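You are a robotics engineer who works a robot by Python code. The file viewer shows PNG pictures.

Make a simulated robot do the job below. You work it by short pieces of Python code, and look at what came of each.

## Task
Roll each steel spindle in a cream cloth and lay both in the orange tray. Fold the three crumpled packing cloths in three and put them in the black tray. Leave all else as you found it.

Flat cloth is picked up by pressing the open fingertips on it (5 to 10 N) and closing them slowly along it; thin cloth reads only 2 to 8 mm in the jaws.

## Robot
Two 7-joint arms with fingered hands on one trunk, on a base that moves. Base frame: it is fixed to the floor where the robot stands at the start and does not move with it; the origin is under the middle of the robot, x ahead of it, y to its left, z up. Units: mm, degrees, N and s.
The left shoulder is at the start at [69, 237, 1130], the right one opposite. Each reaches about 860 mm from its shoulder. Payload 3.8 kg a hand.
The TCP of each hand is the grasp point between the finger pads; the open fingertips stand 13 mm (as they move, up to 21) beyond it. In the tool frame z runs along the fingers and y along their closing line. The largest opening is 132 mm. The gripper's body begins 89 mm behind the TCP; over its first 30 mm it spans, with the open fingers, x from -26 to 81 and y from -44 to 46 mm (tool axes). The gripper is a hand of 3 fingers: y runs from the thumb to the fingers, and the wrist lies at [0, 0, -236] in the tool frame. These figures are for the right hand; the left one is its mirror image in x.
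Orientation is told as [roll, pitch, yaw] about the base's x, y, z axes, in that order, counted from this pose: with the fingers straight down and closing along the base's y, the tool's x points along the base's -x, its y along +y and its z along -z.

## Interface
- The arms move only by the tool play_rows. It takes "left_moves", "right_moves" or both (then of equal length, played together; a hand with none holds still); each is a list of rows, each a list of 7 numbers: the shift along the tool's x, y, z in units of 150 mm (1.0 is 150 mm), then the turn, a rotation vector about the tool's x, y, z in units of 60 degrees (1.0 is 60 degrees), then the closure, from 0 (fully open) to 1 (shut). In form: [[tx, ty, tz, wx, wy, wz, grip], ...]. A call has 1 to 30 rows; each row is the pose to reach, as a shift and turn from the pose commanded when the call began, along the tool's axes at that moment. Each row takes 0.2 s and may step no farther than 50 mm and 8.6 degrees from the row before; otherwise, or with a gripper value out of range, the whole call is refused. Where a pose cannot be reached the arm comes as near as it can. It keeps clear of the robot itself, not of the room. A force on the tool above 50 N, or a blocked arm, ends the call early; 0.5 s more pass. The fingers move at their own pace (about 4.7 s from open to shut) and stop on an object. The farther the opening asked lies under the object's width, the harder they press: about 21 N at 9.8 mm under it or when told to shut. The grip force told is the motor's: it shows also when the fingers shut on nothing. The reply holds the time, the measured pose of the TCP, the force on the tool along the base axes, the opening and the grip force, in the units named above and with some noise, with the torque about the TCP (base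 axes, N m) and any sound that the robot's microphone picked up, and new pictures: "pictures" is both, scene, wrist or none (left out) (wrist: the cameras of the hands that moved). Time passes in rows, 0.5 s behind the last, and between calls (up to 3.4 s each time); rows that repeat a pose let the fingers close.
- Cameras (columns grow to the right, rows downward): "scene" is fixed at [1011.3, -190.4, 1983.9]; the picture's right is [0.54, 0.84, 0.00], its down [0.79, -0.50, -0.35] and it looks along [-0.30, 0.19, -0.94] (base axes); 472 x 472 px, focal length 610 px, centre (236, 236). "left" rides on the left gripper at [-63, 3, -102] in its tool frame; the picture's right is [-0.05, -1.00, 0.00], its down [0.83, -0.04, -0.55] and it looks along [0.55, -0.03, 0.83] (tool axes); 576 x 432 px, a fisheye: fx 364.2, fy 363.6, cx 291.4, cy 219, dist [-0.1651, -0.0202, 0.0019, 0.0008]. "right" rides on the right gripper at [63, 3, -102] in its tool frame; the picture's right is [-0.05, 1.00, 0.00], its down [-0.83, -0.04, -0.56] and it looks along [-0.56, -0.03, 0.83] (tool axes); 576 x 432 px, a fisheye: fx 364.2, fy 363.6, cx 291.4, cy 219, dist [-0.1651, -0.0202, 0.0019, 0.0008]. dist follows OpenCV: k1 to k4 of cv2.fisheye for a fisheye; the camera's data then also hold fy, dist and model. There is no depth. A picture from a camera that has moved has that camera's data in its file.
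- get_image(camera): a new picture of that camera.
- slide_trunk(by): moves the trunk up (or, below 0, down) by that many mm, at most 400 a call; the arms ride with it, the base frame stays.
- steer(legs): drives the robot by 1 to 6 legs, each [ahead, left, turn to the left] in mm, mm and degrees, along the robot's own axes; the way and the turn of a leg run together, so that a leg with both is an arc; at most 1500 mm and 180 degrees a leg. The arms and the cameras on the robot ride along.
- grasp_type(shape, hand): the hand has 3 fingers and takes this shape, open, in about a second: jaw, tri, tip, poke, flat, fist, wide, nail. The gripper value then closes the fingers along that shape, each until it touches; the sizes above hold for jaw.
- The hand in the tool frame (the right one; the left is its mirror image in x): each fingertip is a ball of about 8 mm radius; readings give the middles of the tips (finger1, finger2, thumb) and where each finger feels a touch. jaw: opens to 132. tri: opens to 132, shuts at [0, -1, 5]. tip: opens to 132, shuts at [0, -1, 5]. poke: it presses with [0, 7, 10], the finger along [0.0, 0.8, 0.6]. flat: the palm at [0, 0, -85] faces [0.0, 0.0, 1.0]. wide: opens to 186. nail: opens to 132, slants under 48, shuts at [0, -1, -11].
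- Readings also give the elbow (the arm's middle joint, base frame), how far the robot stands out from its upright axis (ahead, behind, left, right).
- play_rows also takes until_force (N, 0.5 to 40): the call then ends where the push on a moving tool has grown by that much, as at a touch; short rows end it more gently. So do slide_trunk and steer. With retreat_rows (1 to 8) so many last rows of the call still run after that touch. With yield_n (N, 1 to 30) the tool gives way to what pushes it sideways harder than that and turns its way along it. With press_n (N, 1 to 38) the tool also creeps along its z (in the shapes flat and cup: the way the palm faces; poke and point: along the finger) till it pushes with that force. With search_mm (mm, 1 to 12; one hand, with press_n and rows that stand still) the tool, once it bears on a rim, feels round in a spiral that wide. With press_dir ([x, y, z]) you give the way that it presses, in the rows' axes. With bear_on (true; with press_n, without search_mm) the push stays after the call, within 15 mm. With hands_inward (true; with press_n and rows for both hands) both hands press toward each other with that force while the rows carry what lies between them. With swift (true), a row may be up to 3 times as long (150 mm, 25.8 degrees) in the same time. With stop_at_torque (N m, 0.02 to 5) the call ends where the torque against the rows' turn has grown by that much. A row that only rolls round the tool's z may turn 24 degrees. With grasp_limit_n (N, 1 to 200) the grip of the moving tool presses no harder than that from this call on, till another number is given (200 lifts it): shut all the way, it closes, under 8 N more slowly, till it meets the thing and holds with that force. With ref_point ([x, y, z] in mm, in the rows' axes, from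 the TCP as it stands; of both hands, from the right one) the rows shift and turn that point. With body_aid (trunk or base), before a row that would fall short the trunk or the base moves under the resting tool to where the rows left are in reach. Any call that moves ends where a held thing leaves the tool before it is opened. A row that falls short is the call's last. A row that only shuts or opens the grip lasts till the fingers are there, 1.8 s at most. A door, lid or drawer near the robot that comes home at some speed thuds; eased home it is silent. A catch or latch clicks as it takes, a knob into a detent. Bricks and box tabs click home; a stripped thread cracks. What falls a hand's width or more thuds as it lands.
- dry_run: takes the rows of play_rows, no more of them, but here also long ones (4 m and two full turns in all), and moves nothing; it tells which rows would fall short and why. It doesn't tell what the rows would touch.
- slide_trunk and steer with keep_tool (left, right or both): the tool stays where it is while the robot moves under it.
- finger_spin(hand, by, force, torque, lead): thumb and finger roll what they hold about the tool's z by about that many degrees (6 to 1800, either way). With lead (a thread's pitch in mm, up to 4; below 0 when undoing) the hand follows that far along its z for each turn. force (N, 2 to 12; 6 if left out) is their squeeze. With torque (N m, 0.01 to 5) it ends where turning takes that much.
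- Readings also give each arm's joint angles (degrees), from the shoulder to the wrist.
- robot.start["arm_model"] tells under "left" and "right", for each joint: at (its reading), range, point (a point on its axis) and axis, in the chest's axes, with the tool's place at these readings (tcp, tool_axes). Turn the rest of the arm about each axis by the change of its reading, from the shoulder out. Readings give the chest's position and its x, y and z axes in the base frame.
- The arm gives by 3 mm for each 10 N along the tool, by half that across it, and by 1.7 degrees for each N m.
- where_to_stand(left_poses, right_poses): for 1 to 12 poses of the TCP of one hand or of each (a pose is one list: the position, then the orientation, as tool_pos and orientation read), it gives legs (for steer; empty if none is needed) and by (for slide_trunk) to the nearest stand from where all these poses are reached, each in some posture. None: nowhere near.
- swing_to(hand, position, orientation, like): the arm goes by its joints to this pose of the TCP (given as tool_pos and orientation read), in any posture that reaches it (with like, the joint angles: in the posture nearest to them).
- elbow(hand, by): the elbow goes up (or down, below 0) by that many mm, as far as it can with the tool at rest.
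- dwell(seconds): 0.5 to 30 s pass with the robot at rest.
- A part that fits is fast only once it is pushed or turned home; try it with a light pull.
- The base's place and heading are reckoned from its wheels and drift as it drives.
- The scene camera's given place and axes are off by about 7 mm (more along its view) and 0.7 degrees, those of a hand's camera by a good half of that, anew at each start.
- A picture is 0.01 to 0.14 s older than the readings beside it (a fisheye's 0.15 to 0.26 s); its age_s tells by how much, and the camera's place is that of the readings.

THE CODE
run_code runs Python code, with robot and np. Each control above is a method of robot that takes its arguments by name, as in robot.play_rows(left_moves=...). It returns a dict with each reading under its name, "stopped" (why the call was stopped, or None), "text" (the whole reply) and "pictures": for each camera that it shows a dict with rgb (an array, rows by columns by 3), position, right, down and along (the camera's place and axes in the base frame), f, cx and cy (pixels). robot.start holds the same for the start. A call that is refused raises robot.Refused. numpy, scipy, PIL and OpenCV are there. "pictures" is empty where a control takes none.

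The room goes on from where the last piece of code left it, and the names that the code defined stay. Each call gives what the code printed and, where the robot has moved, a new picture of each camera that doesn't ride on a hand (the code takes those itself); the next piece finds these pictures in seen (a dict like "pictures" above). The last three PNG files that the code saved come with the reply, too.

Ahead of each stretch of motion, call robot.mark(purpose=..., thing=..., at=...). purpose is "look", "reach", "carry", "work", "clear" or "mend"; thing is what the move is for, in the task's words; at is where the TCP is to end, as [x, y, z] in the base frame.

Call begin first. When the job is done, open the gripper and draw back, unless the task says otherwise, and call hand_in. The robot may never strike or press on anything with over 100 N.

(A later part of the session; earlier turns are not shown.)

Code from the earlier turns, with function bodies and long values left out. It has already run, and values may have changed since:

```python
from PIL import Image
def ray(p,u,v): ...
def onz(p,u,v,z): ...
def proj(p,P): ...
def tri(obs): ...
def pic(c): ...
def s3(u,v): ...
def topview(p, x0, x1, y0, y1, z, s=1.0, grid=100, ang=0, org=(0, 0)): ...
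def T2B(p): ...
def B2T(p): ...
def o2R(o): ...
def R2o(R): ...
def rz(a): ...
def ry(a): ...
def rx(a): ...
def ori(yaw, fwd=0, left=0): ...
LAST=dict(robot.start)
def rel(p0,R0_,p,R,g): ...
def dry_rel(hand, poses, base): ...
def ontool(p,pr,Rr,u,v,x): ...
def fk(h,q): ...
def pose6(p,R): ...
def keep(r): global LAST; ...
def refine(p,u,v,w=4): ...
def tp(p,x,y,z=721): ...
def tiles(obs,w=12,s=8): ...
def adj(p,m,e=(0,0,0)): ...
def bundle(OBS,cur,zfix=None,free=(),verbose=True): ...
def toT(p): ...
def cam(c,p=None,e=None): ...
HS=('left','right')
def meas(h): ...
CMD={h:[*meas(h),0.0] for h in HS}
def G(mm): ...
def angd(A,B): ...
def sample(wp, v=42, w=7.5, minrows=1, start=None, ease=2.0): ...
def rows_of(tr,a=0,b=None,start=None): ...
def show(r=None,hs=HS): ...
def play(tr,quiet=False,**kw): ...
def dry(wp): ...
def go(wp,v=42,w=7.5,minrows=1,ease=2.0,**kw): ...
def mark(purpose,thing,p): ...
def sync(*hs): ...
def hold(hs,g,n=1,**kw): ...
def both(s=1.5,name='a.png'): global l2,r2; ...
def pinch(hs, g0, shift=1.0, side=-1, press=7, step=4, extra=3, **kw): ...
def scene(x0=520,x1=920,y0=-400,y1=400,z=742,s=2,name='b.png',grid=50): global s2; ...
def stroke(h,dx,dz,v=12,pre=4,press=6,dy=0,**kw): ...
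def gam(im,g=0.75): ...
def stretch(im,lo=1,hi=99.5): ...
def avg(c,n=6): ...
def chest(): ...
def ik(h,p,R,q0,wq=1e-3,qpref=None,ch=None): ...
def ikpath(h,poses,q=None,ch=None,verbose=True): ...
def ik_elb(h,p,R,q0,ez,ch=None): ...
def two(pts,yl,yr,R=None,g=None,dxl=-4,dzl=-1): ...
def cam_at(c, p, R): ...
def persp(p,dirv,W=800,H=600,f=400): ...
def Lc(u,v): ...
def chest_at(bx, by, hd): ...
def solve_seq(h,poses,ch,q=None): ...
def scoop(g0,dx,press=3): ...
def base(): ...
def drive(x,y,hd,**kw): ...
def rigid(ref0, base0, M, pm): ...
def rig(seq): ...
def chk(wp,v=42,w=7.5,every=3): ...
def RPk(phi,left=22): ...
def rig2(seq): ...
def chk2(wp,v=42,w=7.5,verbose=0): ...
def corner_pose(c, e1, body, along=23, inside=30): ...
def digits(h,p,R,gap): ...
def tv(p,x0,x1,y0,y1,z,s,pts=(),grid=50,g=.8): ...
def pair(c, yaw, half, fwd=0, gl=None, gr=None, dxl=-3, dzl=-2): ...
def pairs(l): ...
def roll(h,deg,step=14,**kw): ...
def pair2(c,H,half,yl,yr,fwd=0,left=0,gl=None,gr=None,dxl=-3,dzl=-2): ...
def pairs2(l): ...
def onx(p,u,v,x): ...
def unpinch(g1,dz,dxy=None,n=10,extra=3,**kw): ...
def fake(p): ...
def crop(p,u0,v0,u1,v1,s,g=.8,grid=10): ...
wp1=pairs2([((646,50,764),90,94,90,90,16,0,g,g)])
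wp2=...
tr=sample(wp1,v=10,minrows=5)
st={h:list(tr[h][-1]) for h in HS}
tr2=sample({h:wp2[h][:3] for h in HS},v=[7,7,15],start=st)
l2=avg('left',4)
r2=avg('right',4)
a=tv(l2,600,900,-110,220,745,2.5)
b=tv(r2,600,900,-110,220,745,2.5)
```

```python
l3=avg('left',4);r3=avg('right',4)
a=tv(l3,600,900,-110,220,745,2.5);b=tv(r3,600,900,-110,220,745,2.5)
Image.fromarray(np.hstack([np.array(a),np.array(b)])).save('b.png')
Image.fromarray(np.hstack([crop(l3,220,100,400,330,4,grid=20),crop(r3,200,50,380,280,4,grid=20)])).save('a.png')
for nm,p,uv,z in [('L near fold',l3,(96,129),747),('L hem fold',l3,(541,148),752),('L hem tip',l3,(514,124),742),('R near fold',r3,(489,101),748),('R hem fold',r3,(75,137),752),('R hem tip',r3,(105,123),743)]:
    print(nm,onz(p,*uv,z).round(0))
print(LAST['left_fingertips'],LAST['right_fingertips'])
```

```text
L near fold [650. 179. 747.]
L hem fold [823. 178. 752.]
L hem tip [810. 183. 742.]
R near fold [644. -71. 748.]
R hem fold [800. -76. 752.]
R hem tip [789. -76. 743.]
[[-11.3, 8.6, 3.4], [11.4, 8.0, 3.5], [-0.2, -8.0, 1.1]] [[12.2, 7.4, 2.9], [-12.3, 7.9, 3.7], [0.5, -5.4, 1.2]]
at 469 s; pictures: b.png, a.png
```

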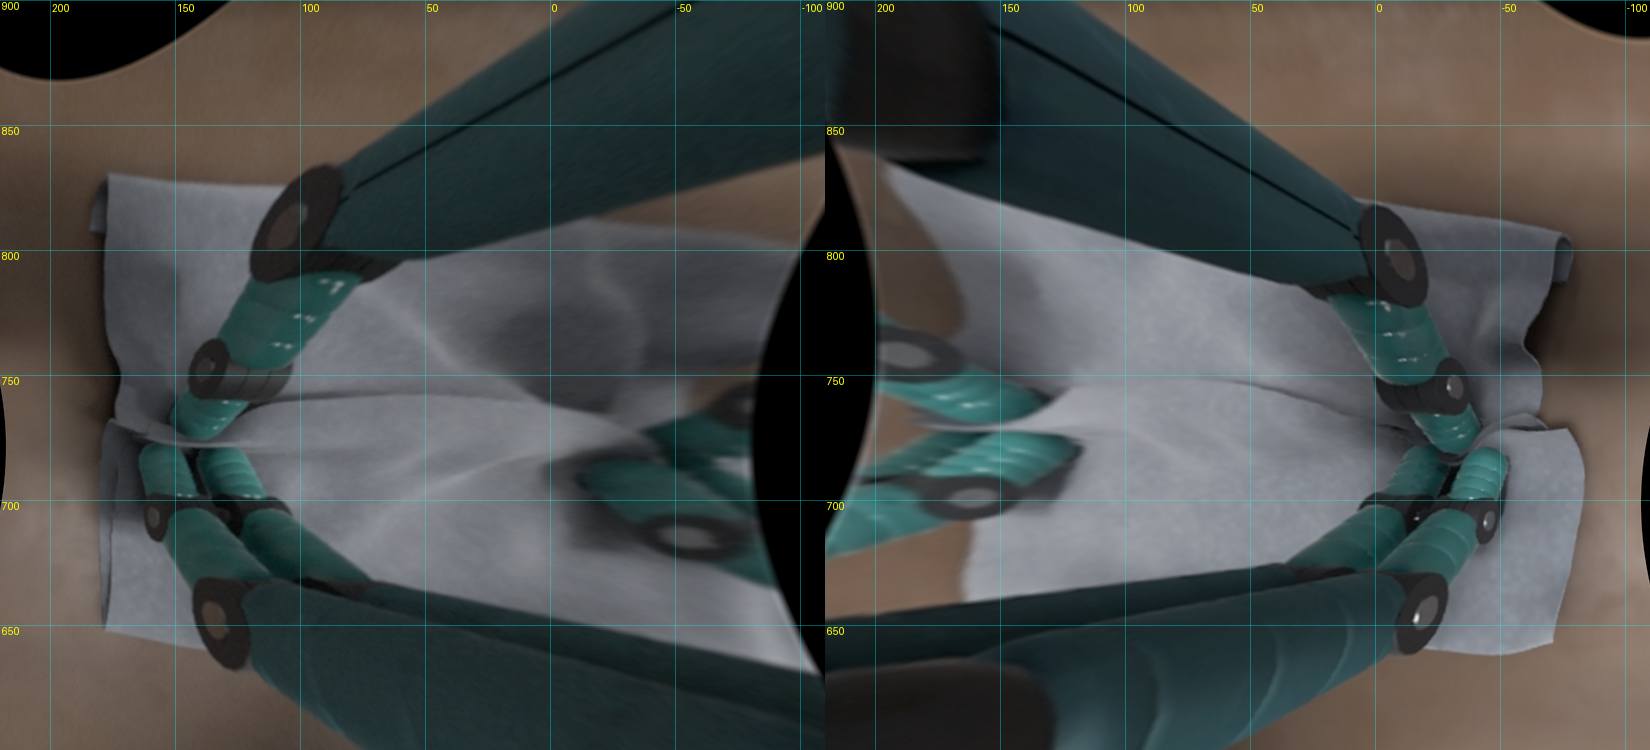

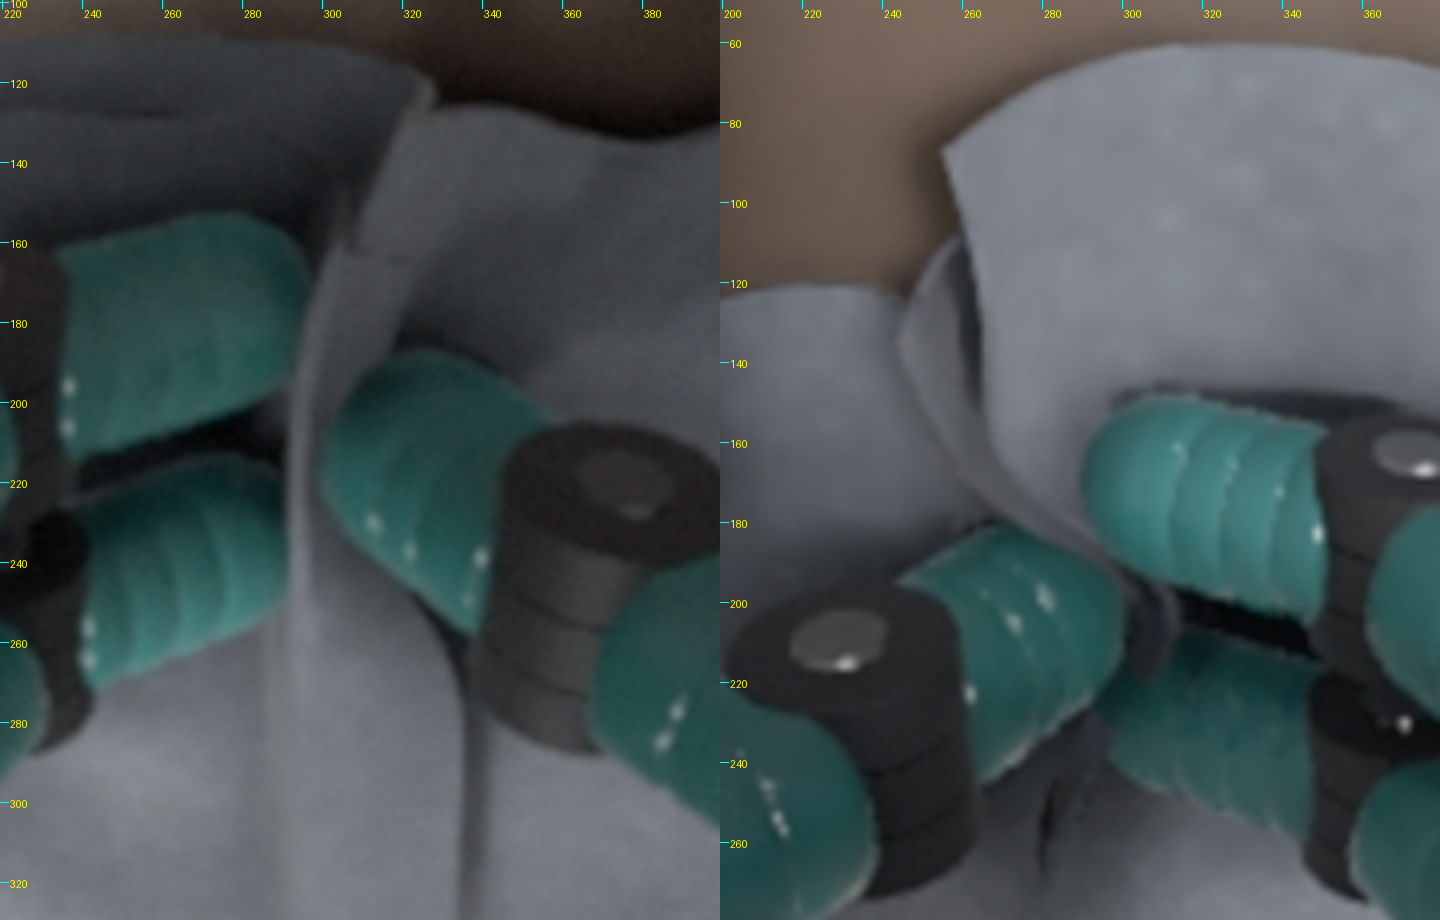

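```python
def PP(c,half,fwd,g=None,dz=-3): return (c,90,half,90,90,fwd,0,g,g,-3,dz)
wp=pairs2([PP((730,55,830),90,0),PP((800,60,900),90,5),PP((950,68,905),90,18),PP((1095,70,880),90,32),PP((1095,70,855),90,30),PP((1050,70,812),90,27),PP((1000,70,775),90,22),PP((985,70,772),90,12),PP((965,70,772),90,5),PP((965,70,830),90,5)])
o=chk2(wp,v=20,verbose=3)
dry(wp);print(LAST['stands out'],B2T(LAST['chest position']),LAST['trunk travel left (down, up)'])
```

```text
left 38 rows; maxerr 1.6 at 25 margins [83. 37. 73.  9. 45. 27. 95.] elbow min [ 623.  207. 1066.] max [ 689.  428. 1142.] q end [  80.   29.  -66.   47. -105.   78.   34.]
    0 [722. 144. 762.] [  64.   47.  -74.  108. -115.   79.   73.] [ 623.  419. 1066.] 0.0
    3 [726. 145. 820.] [  68.   50.  -71.  112. -109.   84.   76.] [ 630.  426. 1095.] 0.0
    6 [754. 147. 872.] [  73.   52.  -67.  112. -104.   87.   75.] [ 638.  426. 1124.] 0.0
    9 [806. 151. 898.] [  77.   51.  -66.  104. -104.   87.   69.] [ 647.  417. 1140.] 0.0
    12 [863. 154. 901.] [  79.   49.  -66.   95. -108.   84.   63.] [ 654.  404. 1142.] 0.0
    15 [925. 157. 902.] [  80.   45.  -67.   84. -111.   79.   56.] [ 664.  384. 1142.] 0.0
    18 [991. 159. 900.] [  82.   39.  -67.   68. -114.   72.   49.] [ 676.  351. 1140.] 0.0
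    21 [1063.  160.  891.] [  85.   29.  -67.   43. -115.   62.   36.] [ 688.  290. 1134.] 0.0
    24 [1092.  160.  871.] [  85.   21.  -67.   27. -115.   53.   29.] [ 688.  249. 1123.] 0.0
    27 [1065.  160.  822.] [  81.   22.  -68.   32. -116.   53.   33.] [ 682.  263. 1099.] 0.0
    30 [1014.  160.  782.] [  75.   29.  -71.   49. -119.   57.   43.] [ 671.  307. 1079.] 0.0
    33 [971. 160. 769.] [  77.   25.  -68.   41. -109.   69.   33.] [ 675.  285. 1080.] 0.0
    36 [962. 160. 811.] [  79.   28.  -66.   45. -106.   76.   33.] [ 680.  295. 1101.] 0.0
right 38 rows; maxerr 25.3 at 25 margins [76. 24. 55.  9. 67. 25. 17.] elbow min [ 642. -323. 1055.] max [ 684. -116. 1145.] q end [  93.    3.  -86.   11.   97.  -72. -155.]
    0 [720. -37. 764.] [ 69.  34. -76. 100.  65. -82. -97.] [ 642. -319. 1055.] 0.0
    3 [728. -35. 823.] [ 74.  36. -73. 104.  71. -87. -99.] [ 653. -323. 1086.] 0.0
    6 [758. -33. 875.] [  79.   37.  -69.  102.   75.  -90. -101.] [ 663. -319. 1117.] 0.0
    9 [809. -29. 901.] [  83.   36.  -68.   94.   75.  -89. -107.] [ 671. -306. 1135.] 0.0
    12 [866. -26. 904.] [  85.   33.  -69.   84.   71.  -86. -113.] [ 676. -288. 1141.] 0.0
    15 [928. -23. 905.] [  87.   28.  -70.   71.   68.  -80. -120.] [ 682. -261. 1144.] 0.0
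    18 [994. -21. 903.] [  90.   22.  -70.   53.   66.  -72. -130.] [ 684. -220. 1145.] 0.0
    21 [1066.  -20.  894.] [  94.    4.  -70.   11.   71.  -56. -151.] [ 668. -118. 1145.] 6.7
    24 [1095.  -20.  874.] [  92.    4.  -83.   11.   79.  -46. -149.] [ 666. -122. 1128.] 19.3
    27 [1068.  -20.  825.] [  89.    3.  -88.   11.   84.  -45. -148.] [ 661. -121. 1107.] 15.9
    30 [1017.  -20.  785.] [  87.    3.  -90.   16.   85.  -50. -145.] [ 659. -128. 1094.] 0.0
    33 [974. -20. 772.] [  87.    1.  -86.   11.   92.  -62. -153.] [ 656. -118. 1094.] 8.0
    36 [965. -20. 814.] [  91.    3.  -86.   11.   96.  -70. -155.] [ 662. -117. 1117.] 4.3
DRY: ['right hand would fall short: row 4, 5, 6, 8, 9, 10 (row 4: the arm is stretched; short by 37.0 mm and 3.0 degrees; the last pose is in reach with the trunk moved by -100.0 mm; with body_aid the robot looks for a place from which the rows are in reach)']
[450.0, 280.0, 460.0, 390.0] [ 324.52551832   17.98910676 1177.5       ] [-475.0, 7.0]
at 469 s; pictures: scene
```

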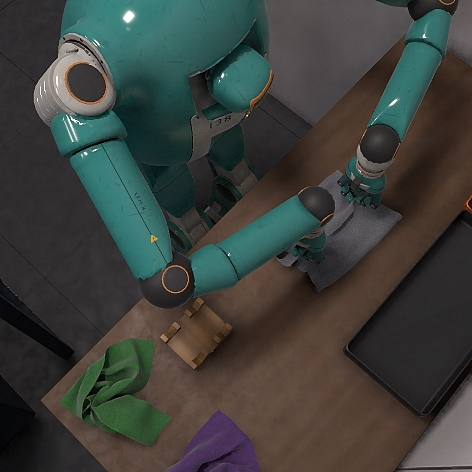

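```python
mark('carry','gray packing cloth',(997,160,772))
go(pairs2([PP((724,54,810),90,0),PP((765,60,885),90,3),PP((850,66,900),90,8)]),v=30)
r=keep(robot.slide_trunk(by=-70,keep_tool='both'));show(r);print(B2T(LAST['chest position']))
both();scene(560,1140,-200,320,s=1.6)
```

```text
t 471.6 stopped: None
 left: p [846.  156.1 894.6] cmd err [-1.   0.1 -2.4] 0.4deg F [-0.1 -0.5 -0.6] gap 9.8 grip 20.8 elbow [ 652.  407. 1136.] q [77.4, 49.0, -65.3, 96.5, -106.3, 86.1, 63.4]
 right: p [849.6 -24.3 897.5] cmd err [-0.4 -0.3 -2.5] 0.2deg F [-0.4  0.3  0. ] gap 6.6 grip 20.9 elbow [ 676. -288. 1135.] q [84.1, 32.7, -68.2, 85.2, 73.1, -87.1, -112.6]
 > left joints allow a turn about the tool's z of: [230.0, -110.0]
 > right joints allow a turn about the tool's z of: [300.0, -60.0]
t 473.4 stopped: None
 left: p [846.1 156.4 895.3] cmd err [-0.9  0.4 -1.7] 0.1deg F [-0.2 -0.6 -0.3] gap 9.8 grip 20.9 elbow [ 690.  424. 1085.] q [92.8, 58.1, -56.4, 108.8, -99.9, 96.3, 70.1]
 right: p [850.  -24.4 898.7] cmd err [-0.  -0.4 -1.3] 0.2deg F [-0.5  0.   0.1] gap 6.6 grip 21.5 elbow [ 720. -303. 1081.] q [99.9, 40.5, -60.0, 98.0, 77.2, -98.4, -104.8]
[ 367.38114151   17.62092117 1105.8       ]
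at 474 s; pictures: scene, a.png, b.png
```

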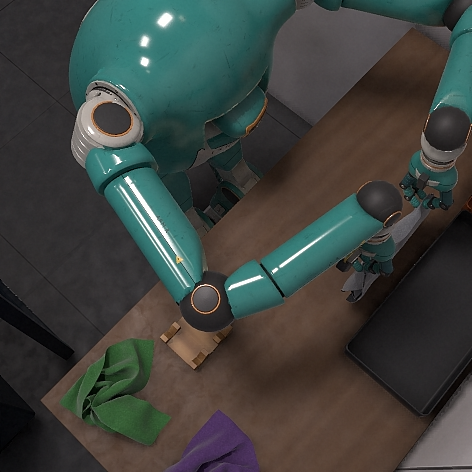

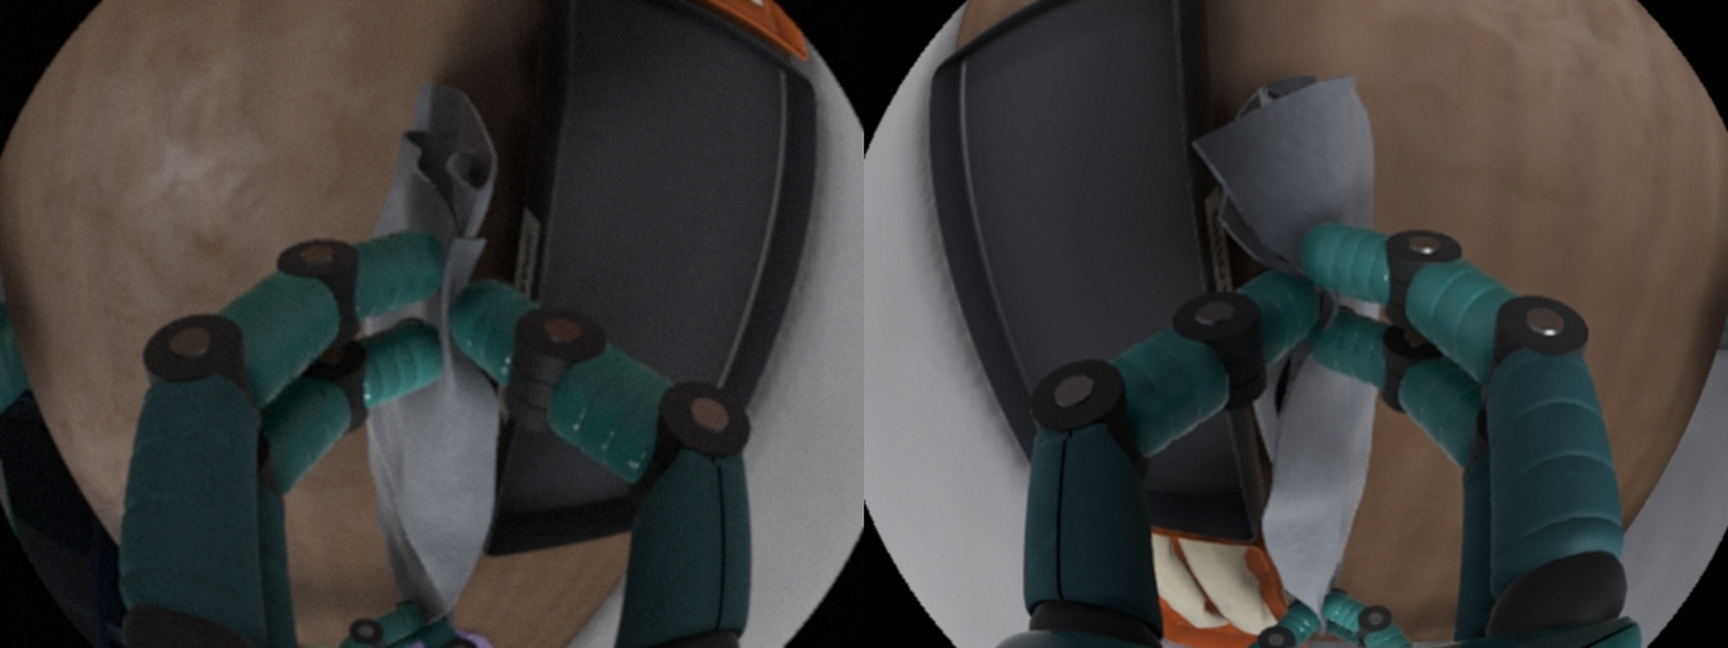

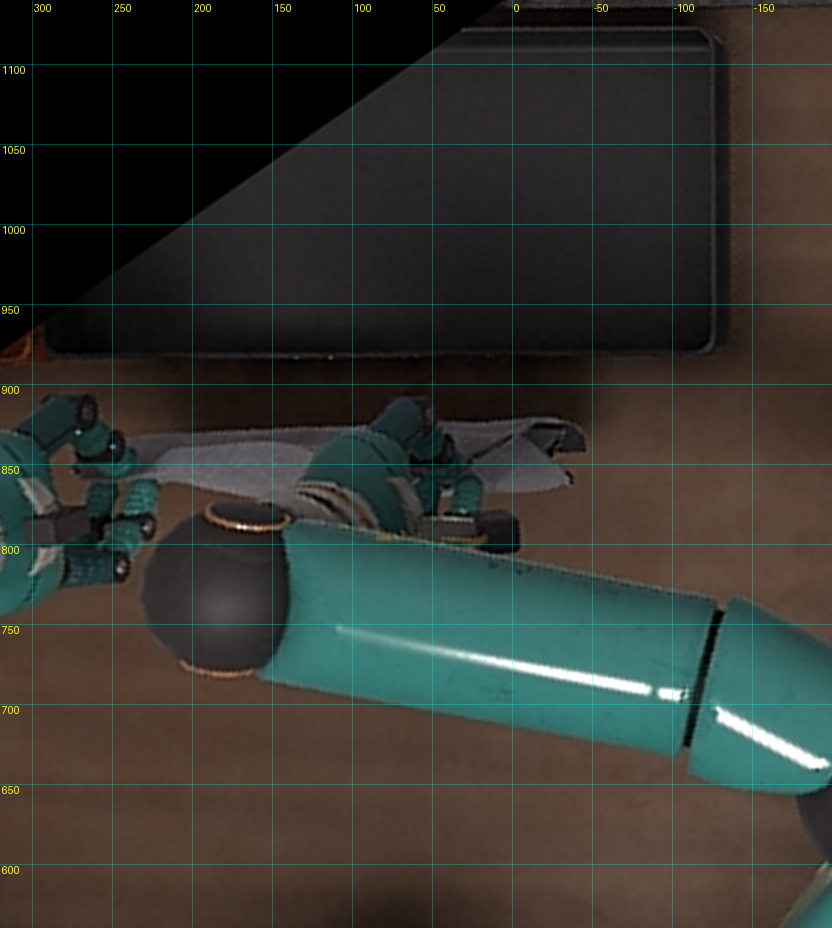

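```python
l2=avg('left',4);r2=avg('right',4);s2=avg('scene',6)
a=tv(l2,880,1160,-180,320,778,1.6,g=.55);b=tv(r2,880,1160,-180,320,778,1.6,g=.55);c=tv(l2,880,1160,-180,320,743,1.6,g=.55);d=tv(r2,880,1160,-180,320,743,1.6,g=.55)
e=tv(s2,880,1160,-180,320,778,1.6,g=.55);f=tv(s2,880,1160,-180,320,743,1.6,g=.55)
Image.fromarray(np.vstack([np.hstack([np.array(a),np.array(b)]),np.hstack([np.array(c),np.array(d)]),np.hstack([np.array(e),np.array(f)])])).save('b.png')
Image.fromarray(np.hstack([crop(l2,240,30,380,210,4,grid=20),crop(r2,210,30,350,210,4,grid=20),crop(s2,325,240,400,330,8)])).save('a.png')
wp=pairs2([PP((950,68,915),90,14),PP((1092,70,890),90,25),PP((1092,70,855),90,25),PP((1050,70,812),90,25),PP((1000,70,775),90,22),PP((985,70,772),90,12),PP((965,70,772),90,3),PP((965,70,830),90,3)])
o=chk2(wp,v=20)
dry(wp)
```

```text
left 27 rows; maxerr 0.0 at 21 margins [ 68.  60.  82.  37.  42.  19. 103.] elbow min [ 692.  313. 1025.] max [ 734.  422. 1094.] q end [  95.   44.  -61.   70. -103.   90.   46.]
right 27 rows; maxerr 0.0 at 11 margins [59. 39. 77. 25. 87. 17. 27.] elbow min [ 722. -300. 1030.] max [ 734. -157. 1106.] q end [ 102.   26.  -64.   54.   75.  -90. -133.]
DRY: ['every row is in reach']
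at 474 s; pictures: scene, b.png, a.png
```

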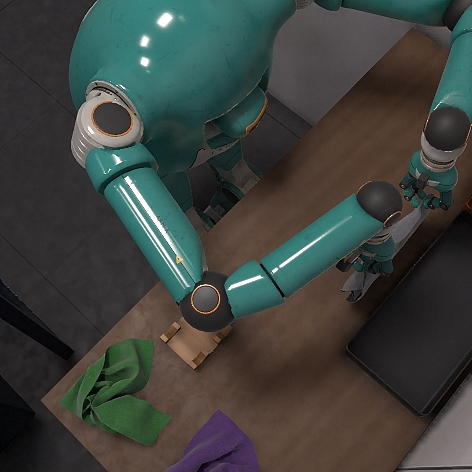

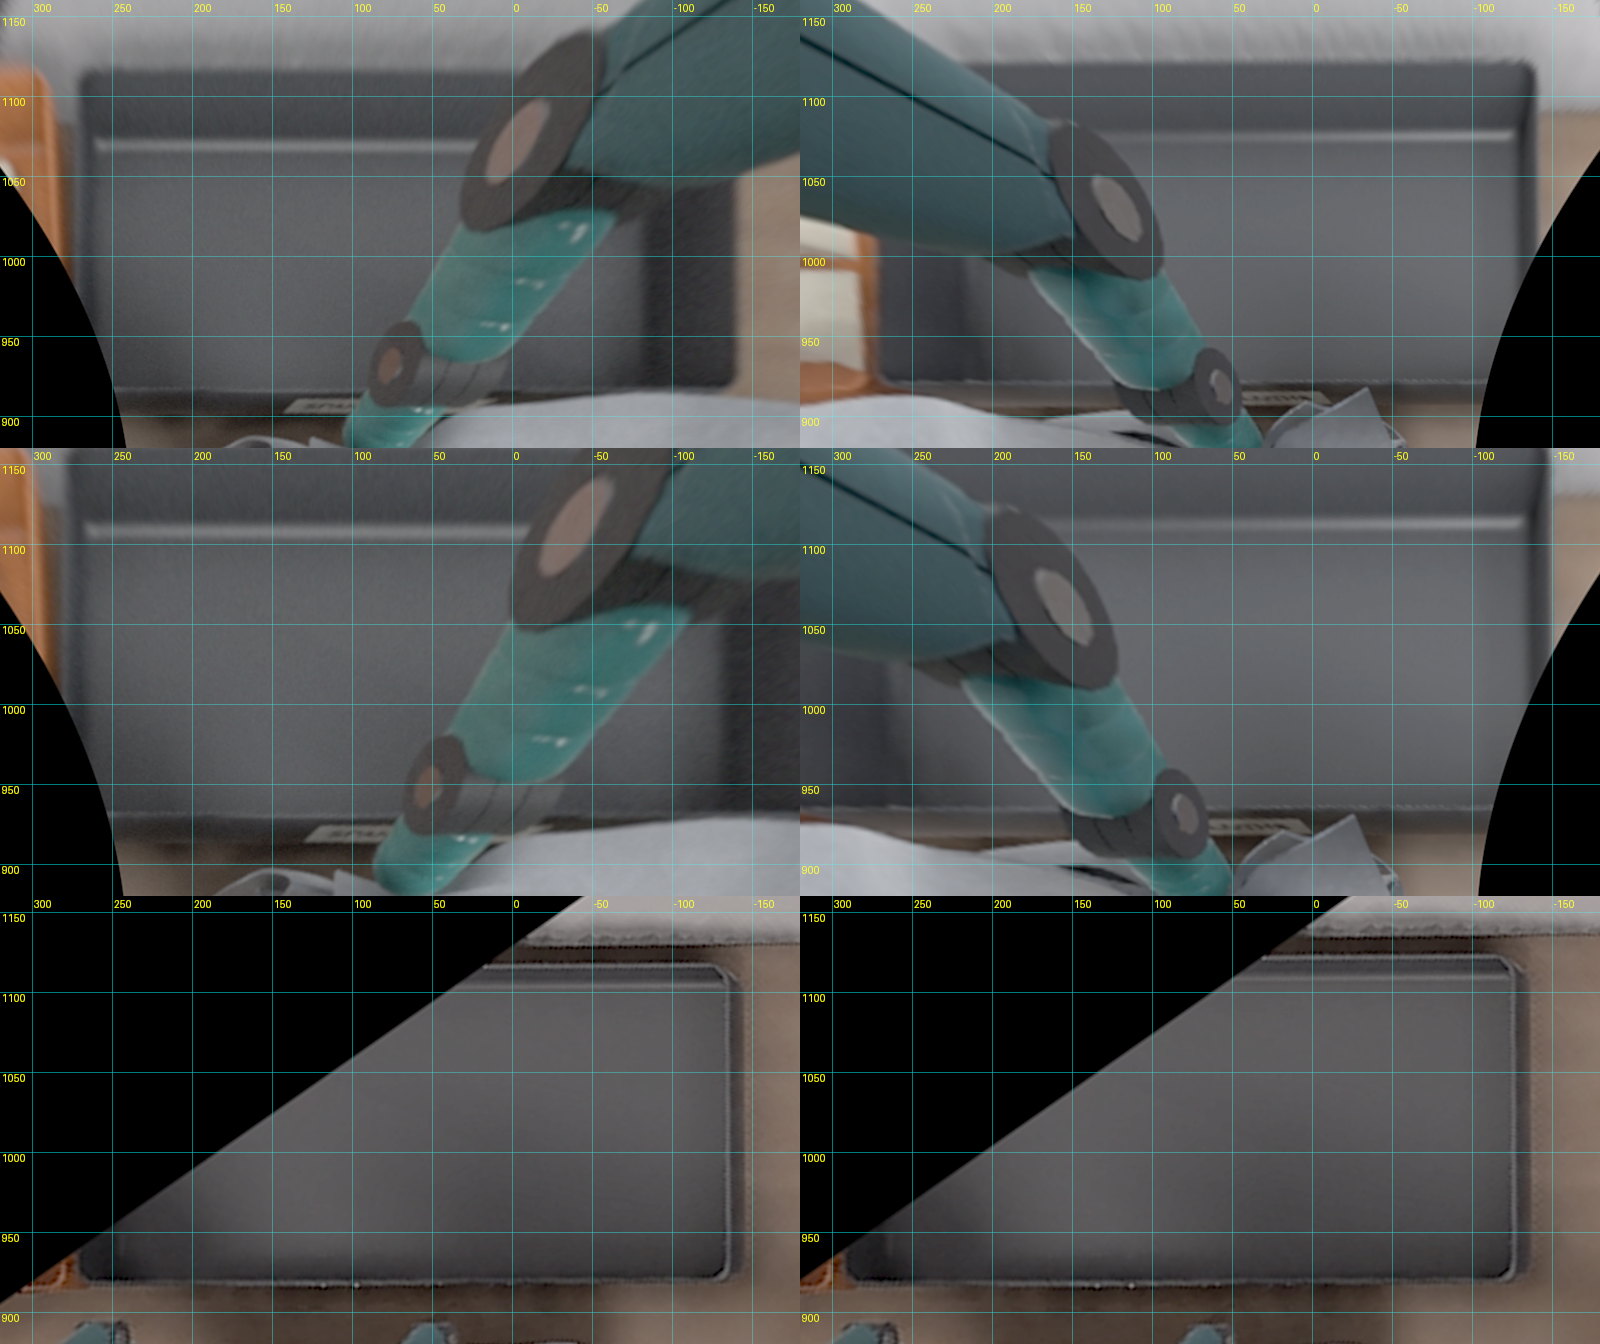

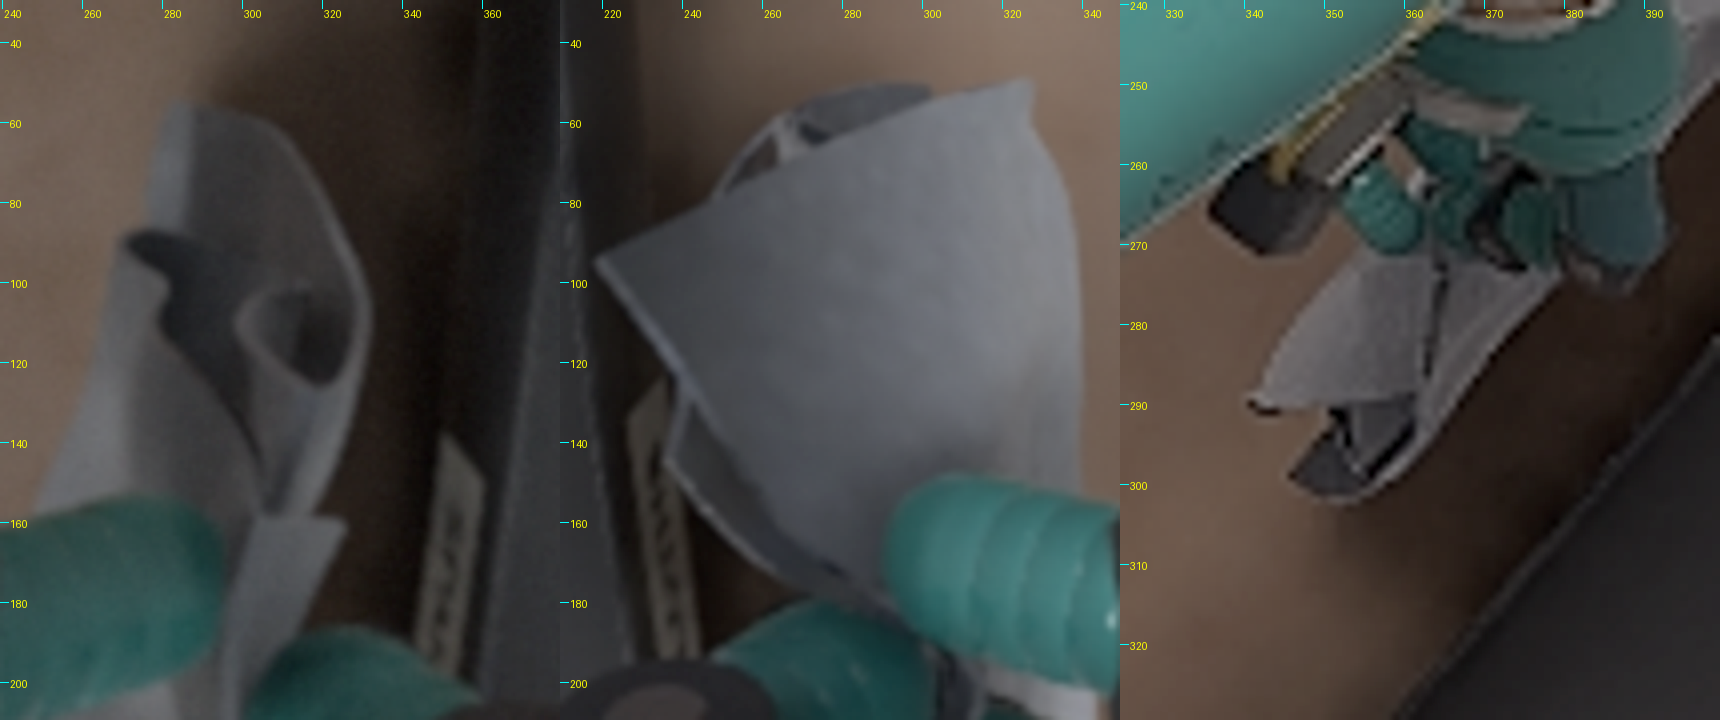

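```python
mark('carry','gray packing cloth',(989,158,768))
wp=pairs2([PP((950,68,915),90,14),PP((1075,68,900),90,24),PP((1094,68,865),90,25),PP((1055,68,818),90,25),PP((1012,68,783),90,24),PP((992,68,772),90,22)])
go(wp,v=[36,36,20,16,16,12])
both();scene(860,1160,-200,320,s=2.5)
```

```text
t 478.3 stopped: None
 left: p [986.8 159.2 765.2] cmd err [-2.2  1.2 -3.8] 0.3deg F [ 0.  -0.2 -0.3] gap 9.8 grip 20.7 elbow [ 701.  380. 1019.] q [85.9, 46.3, -64.7, 81.8, -123.4, 72.5, 57.3]
 right: p [990.9 -21.8 769.4] cmd err [-1.1  0.2 -2.6] 0.1deg F [-0.2 -0.   0.1] gap 5.9 grip 20.5 elbow [ 719. -256. 1024.] q [94.0, 29.8, -69.3, 68.9, 56.4, -73.3, -118.8]
 > left joints allow a turn about the tool's z of: [240.0, -140.0]
 > right joints allow a turn about the tool's z of: [350.0, -60.0]
at 478 s; pictures: scene, a.png, b.png
```

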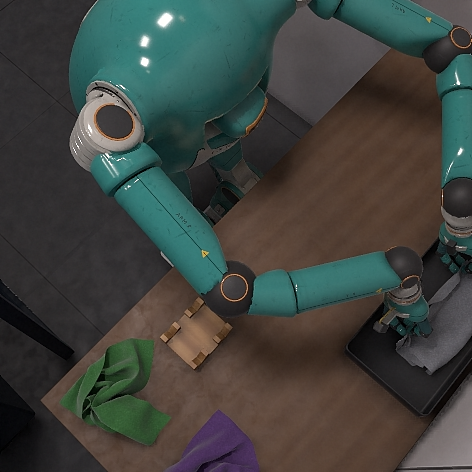

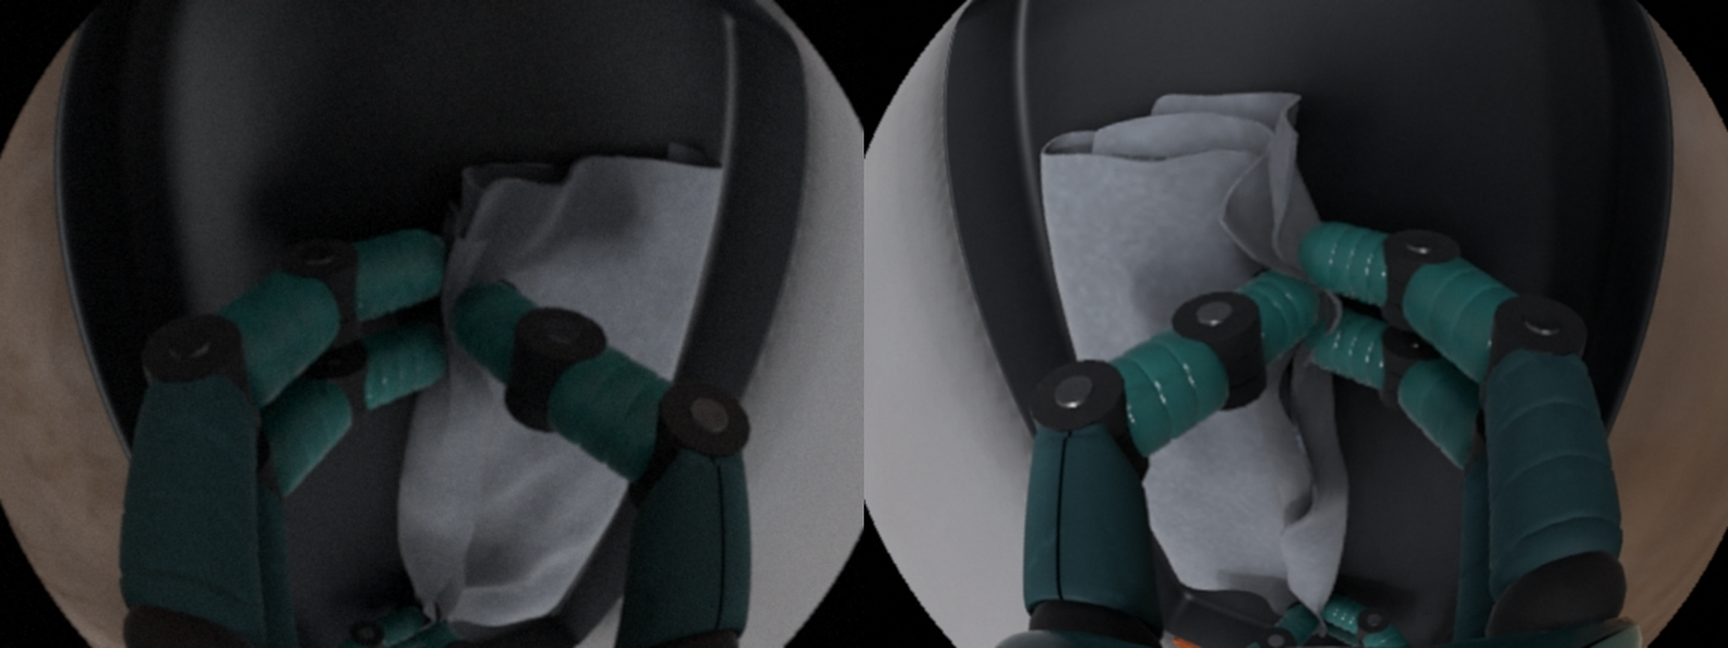

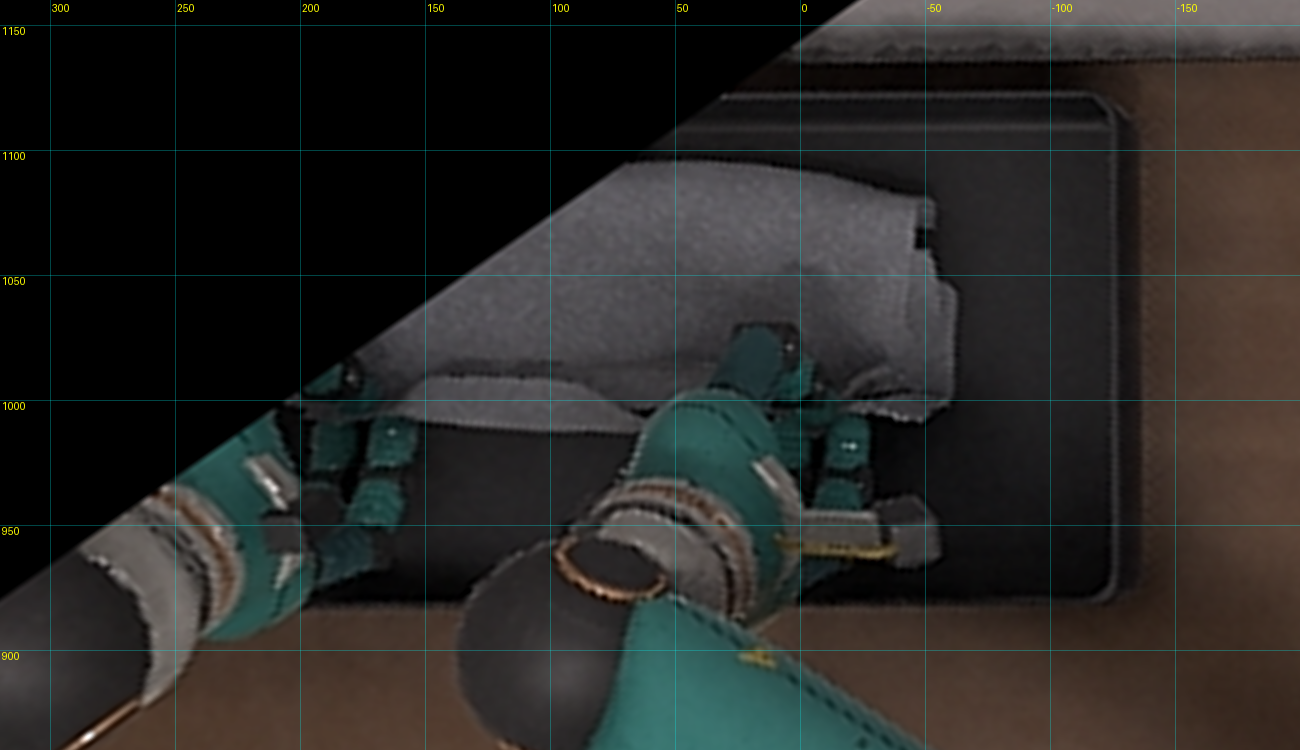

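```python
mark('clear','gray packing cloth',(965,158,850))
g=G(18)
wp1=pairs2([PP((987,68,771),90,16,g)])
wp2=pairs2([PP((978,68,770),90,5,g),PP((964,68,770),90,-5,g),PP((962,68,800),90,-3,g),PP((975,68,860),90,5,G(40))])
tr=sample(wp1,v=10,minrows=4);st={h:list(tr[h][-1]) for h in HS}
tr2=sample(wp2,v=[6,6,15,30],w=5,start=st)
chk2({h:wp1[h]+wp2[h] for h in HS})
play({h:tr[h]+tr2[h] for h in HS},until_force=6)
both();scene(860,1160,-200,320,s=2.5)
```

```text
left 7 rows; maxerr 0.0 at 3 margins [ 73.  59.  83.  53.  45.  23. 118.] elbow min [ 705.  317. 1022.] max [ 725.  372. 1070.] q end [  97.   44.  -59.   70. -104.   92.   45.]
right 7 rows; maxerr 0.0 at 3 margins [66. 39. 79. 31. 88. 24. 28.] elbow min [ 721. -248. 1027.] max [ 732. -172. 1077.] q end [ 104.   26.  -61.   54.   74.  -91. -133.]
t 484.4 stopped: None
 left: p [970.7 158.7 853.8] cmd err [-1.3  0.7 -3.2] 0.4deg F [ 0.  -0.2 -0.1] gap 40.6 grip 0.0 elbow [ 723.  350. 1071.] q [96.9, 44.0, -60.3, 69.6, -103.4, 91.3, 45.7]
 right: p [974.5 -22.3 857.3] cmd err [-0.5 -0.3 -2.7] 0.2deg F [-0.3  0.4 -0.2] gap 39.9 grip 0.0 elbow [ 732. -222. 1079.] q [104.3, 26.6, -63.0, 54.3, 75.0, -90.5, -132.4]
 > left joints allow a turn about the tool's z of: [210.0, -130.0]
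 > right joints allow a turn about the tool's z of: [340.0, -40.0]
at 484 s; pictures: scene, a.png, b.png
```

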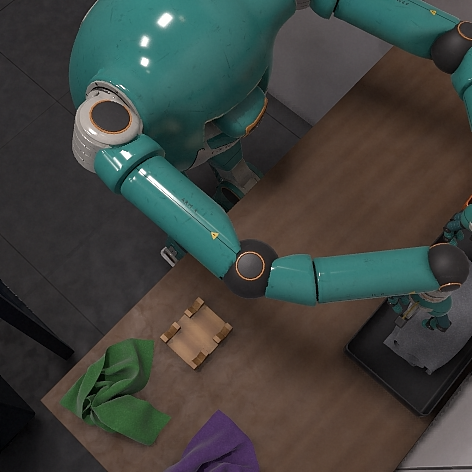

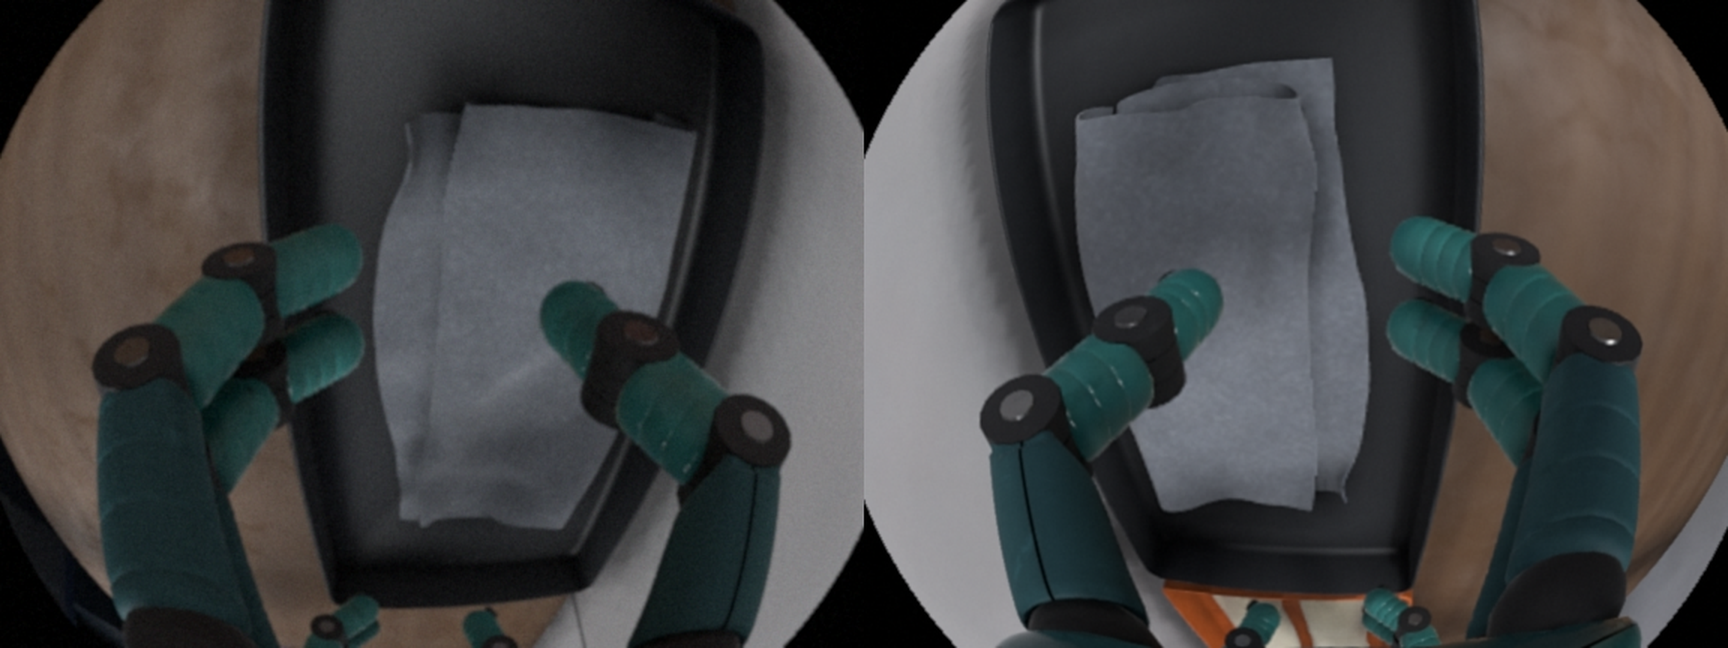

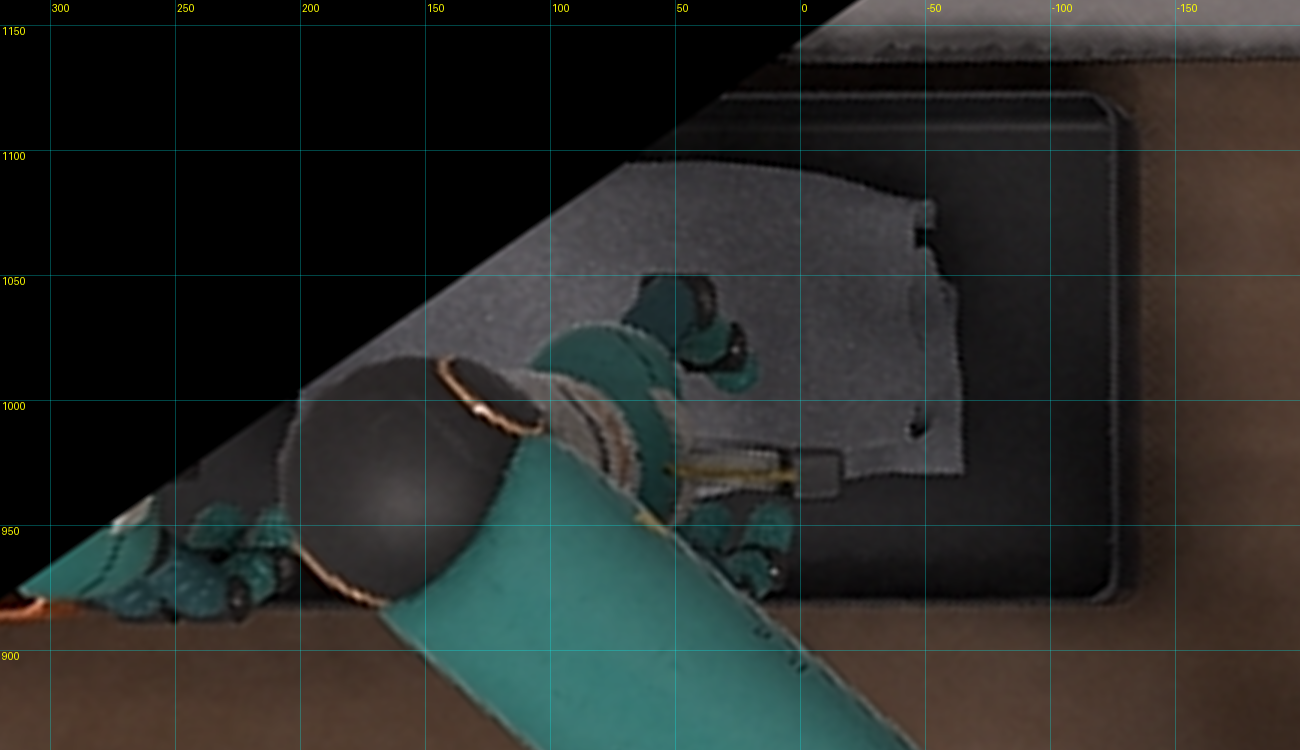

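```python
l2=avg('left',4);r2=avg('right',4)
a=tv(l2,900,1140,-140,290,750,2,g=.7);b=tv(r2,900,1140,-140,290,750,2,g=.7)
Image.fromarray(np.hstack([np.array(a),np.array(b)])).save('b.png')
```

```text
at 484 s; pictures: b.png
```

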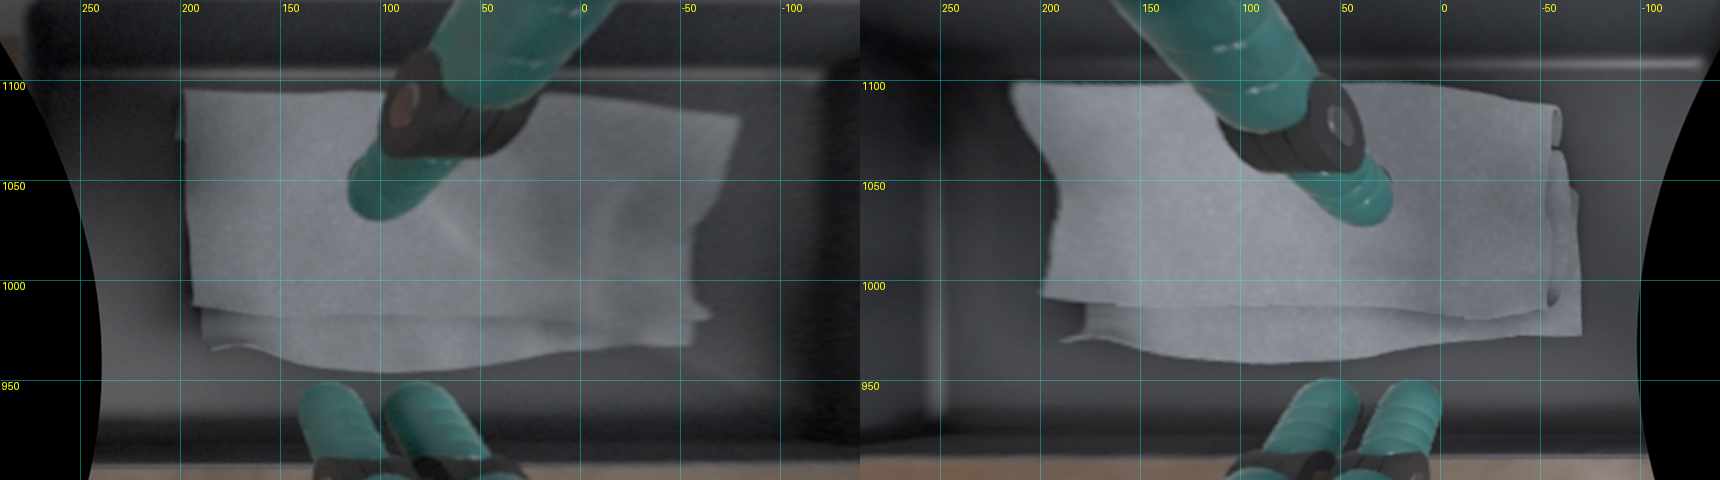

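```python
mark('work','gray packing cloth',(985,150,762))
g=G(3)
go({'left':[((1005,154,810),ori(90,3),g),((1018,150,772),ori(90),g)],'right':[((1008,-12,813),ori(90,3),g),((1019,-5,775),ori(90),g)]},v=16,minrows=8)
hold(HS,g,5,press_n=2.5)
sync();print(CMD['left'][0],CMD['right'][0])
both()
```

```text
t 486.4 stopped: None
 left: p [1005.6  154.6  802.6] cmd err [-12.4   4.6  30.6] 2.9deg F [ 0.2 -0.6 -1. ] gap 5.2 grip 7.4 elbow [ 733.  298. 1054.] q [97.5, 34.2, -62.5, 48.3, -104.6, 86.0, 34.7]
 right: p [1006.   -13.4  811.4] cmd err [-13.   -8.4  36.4] 2.9deg F [-0.2  0.3  0.4] gap 3.8 grip 0.0 elbow [ 717. -122. 1077.] q [108.4, 9.2, -63.0, 15.0, 75.1, -83.1, -153.0]
 > right hand out of reach, approached as far as the arm can: row 5 (row 5: the arm is stretched; short by 7.0 mm and 0.0 degrees)
 > left joints allow a turn about the tool's z of: [200.0, -140.0]
 > right joints allow a turn about the tool's z of: [330.0, -20.0]
t 487.7 stopped: None
 left: p [1005.6  154.8  796.3] cmd err [-12.4   4.8  24.3] 2.8deg F [ 0.1 -0.4 -0.5] gap 2.8 grip 0.1 elbow [ 732.  297. 1051.] q [97.1, 33.9, -62.6, 47.9, -104.7, 85.5, 34.5]
 right: p [1005.8  -12.8  806.4] cmd err [-13.2  -7.8  31.4] 2.9deg F [0.  0.4 0.5] gap 3.5 grip 0.0 elbow [ 716. -118. 1075.] q [108.3, 8.4, -63.0, 13.4, 75.0, -82.4, -153.7]
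 > left joints allow a turn about the tool's z of: [200.0, -140.0]
 > right joints allow a turn about the tool's z of: [330.0, -20.0]
[1005.57876145  154.82543239  796.3       ] [1005.84002669  -12.81642318  806.4       ]
at 488 s; pictures: scene, a.png
```

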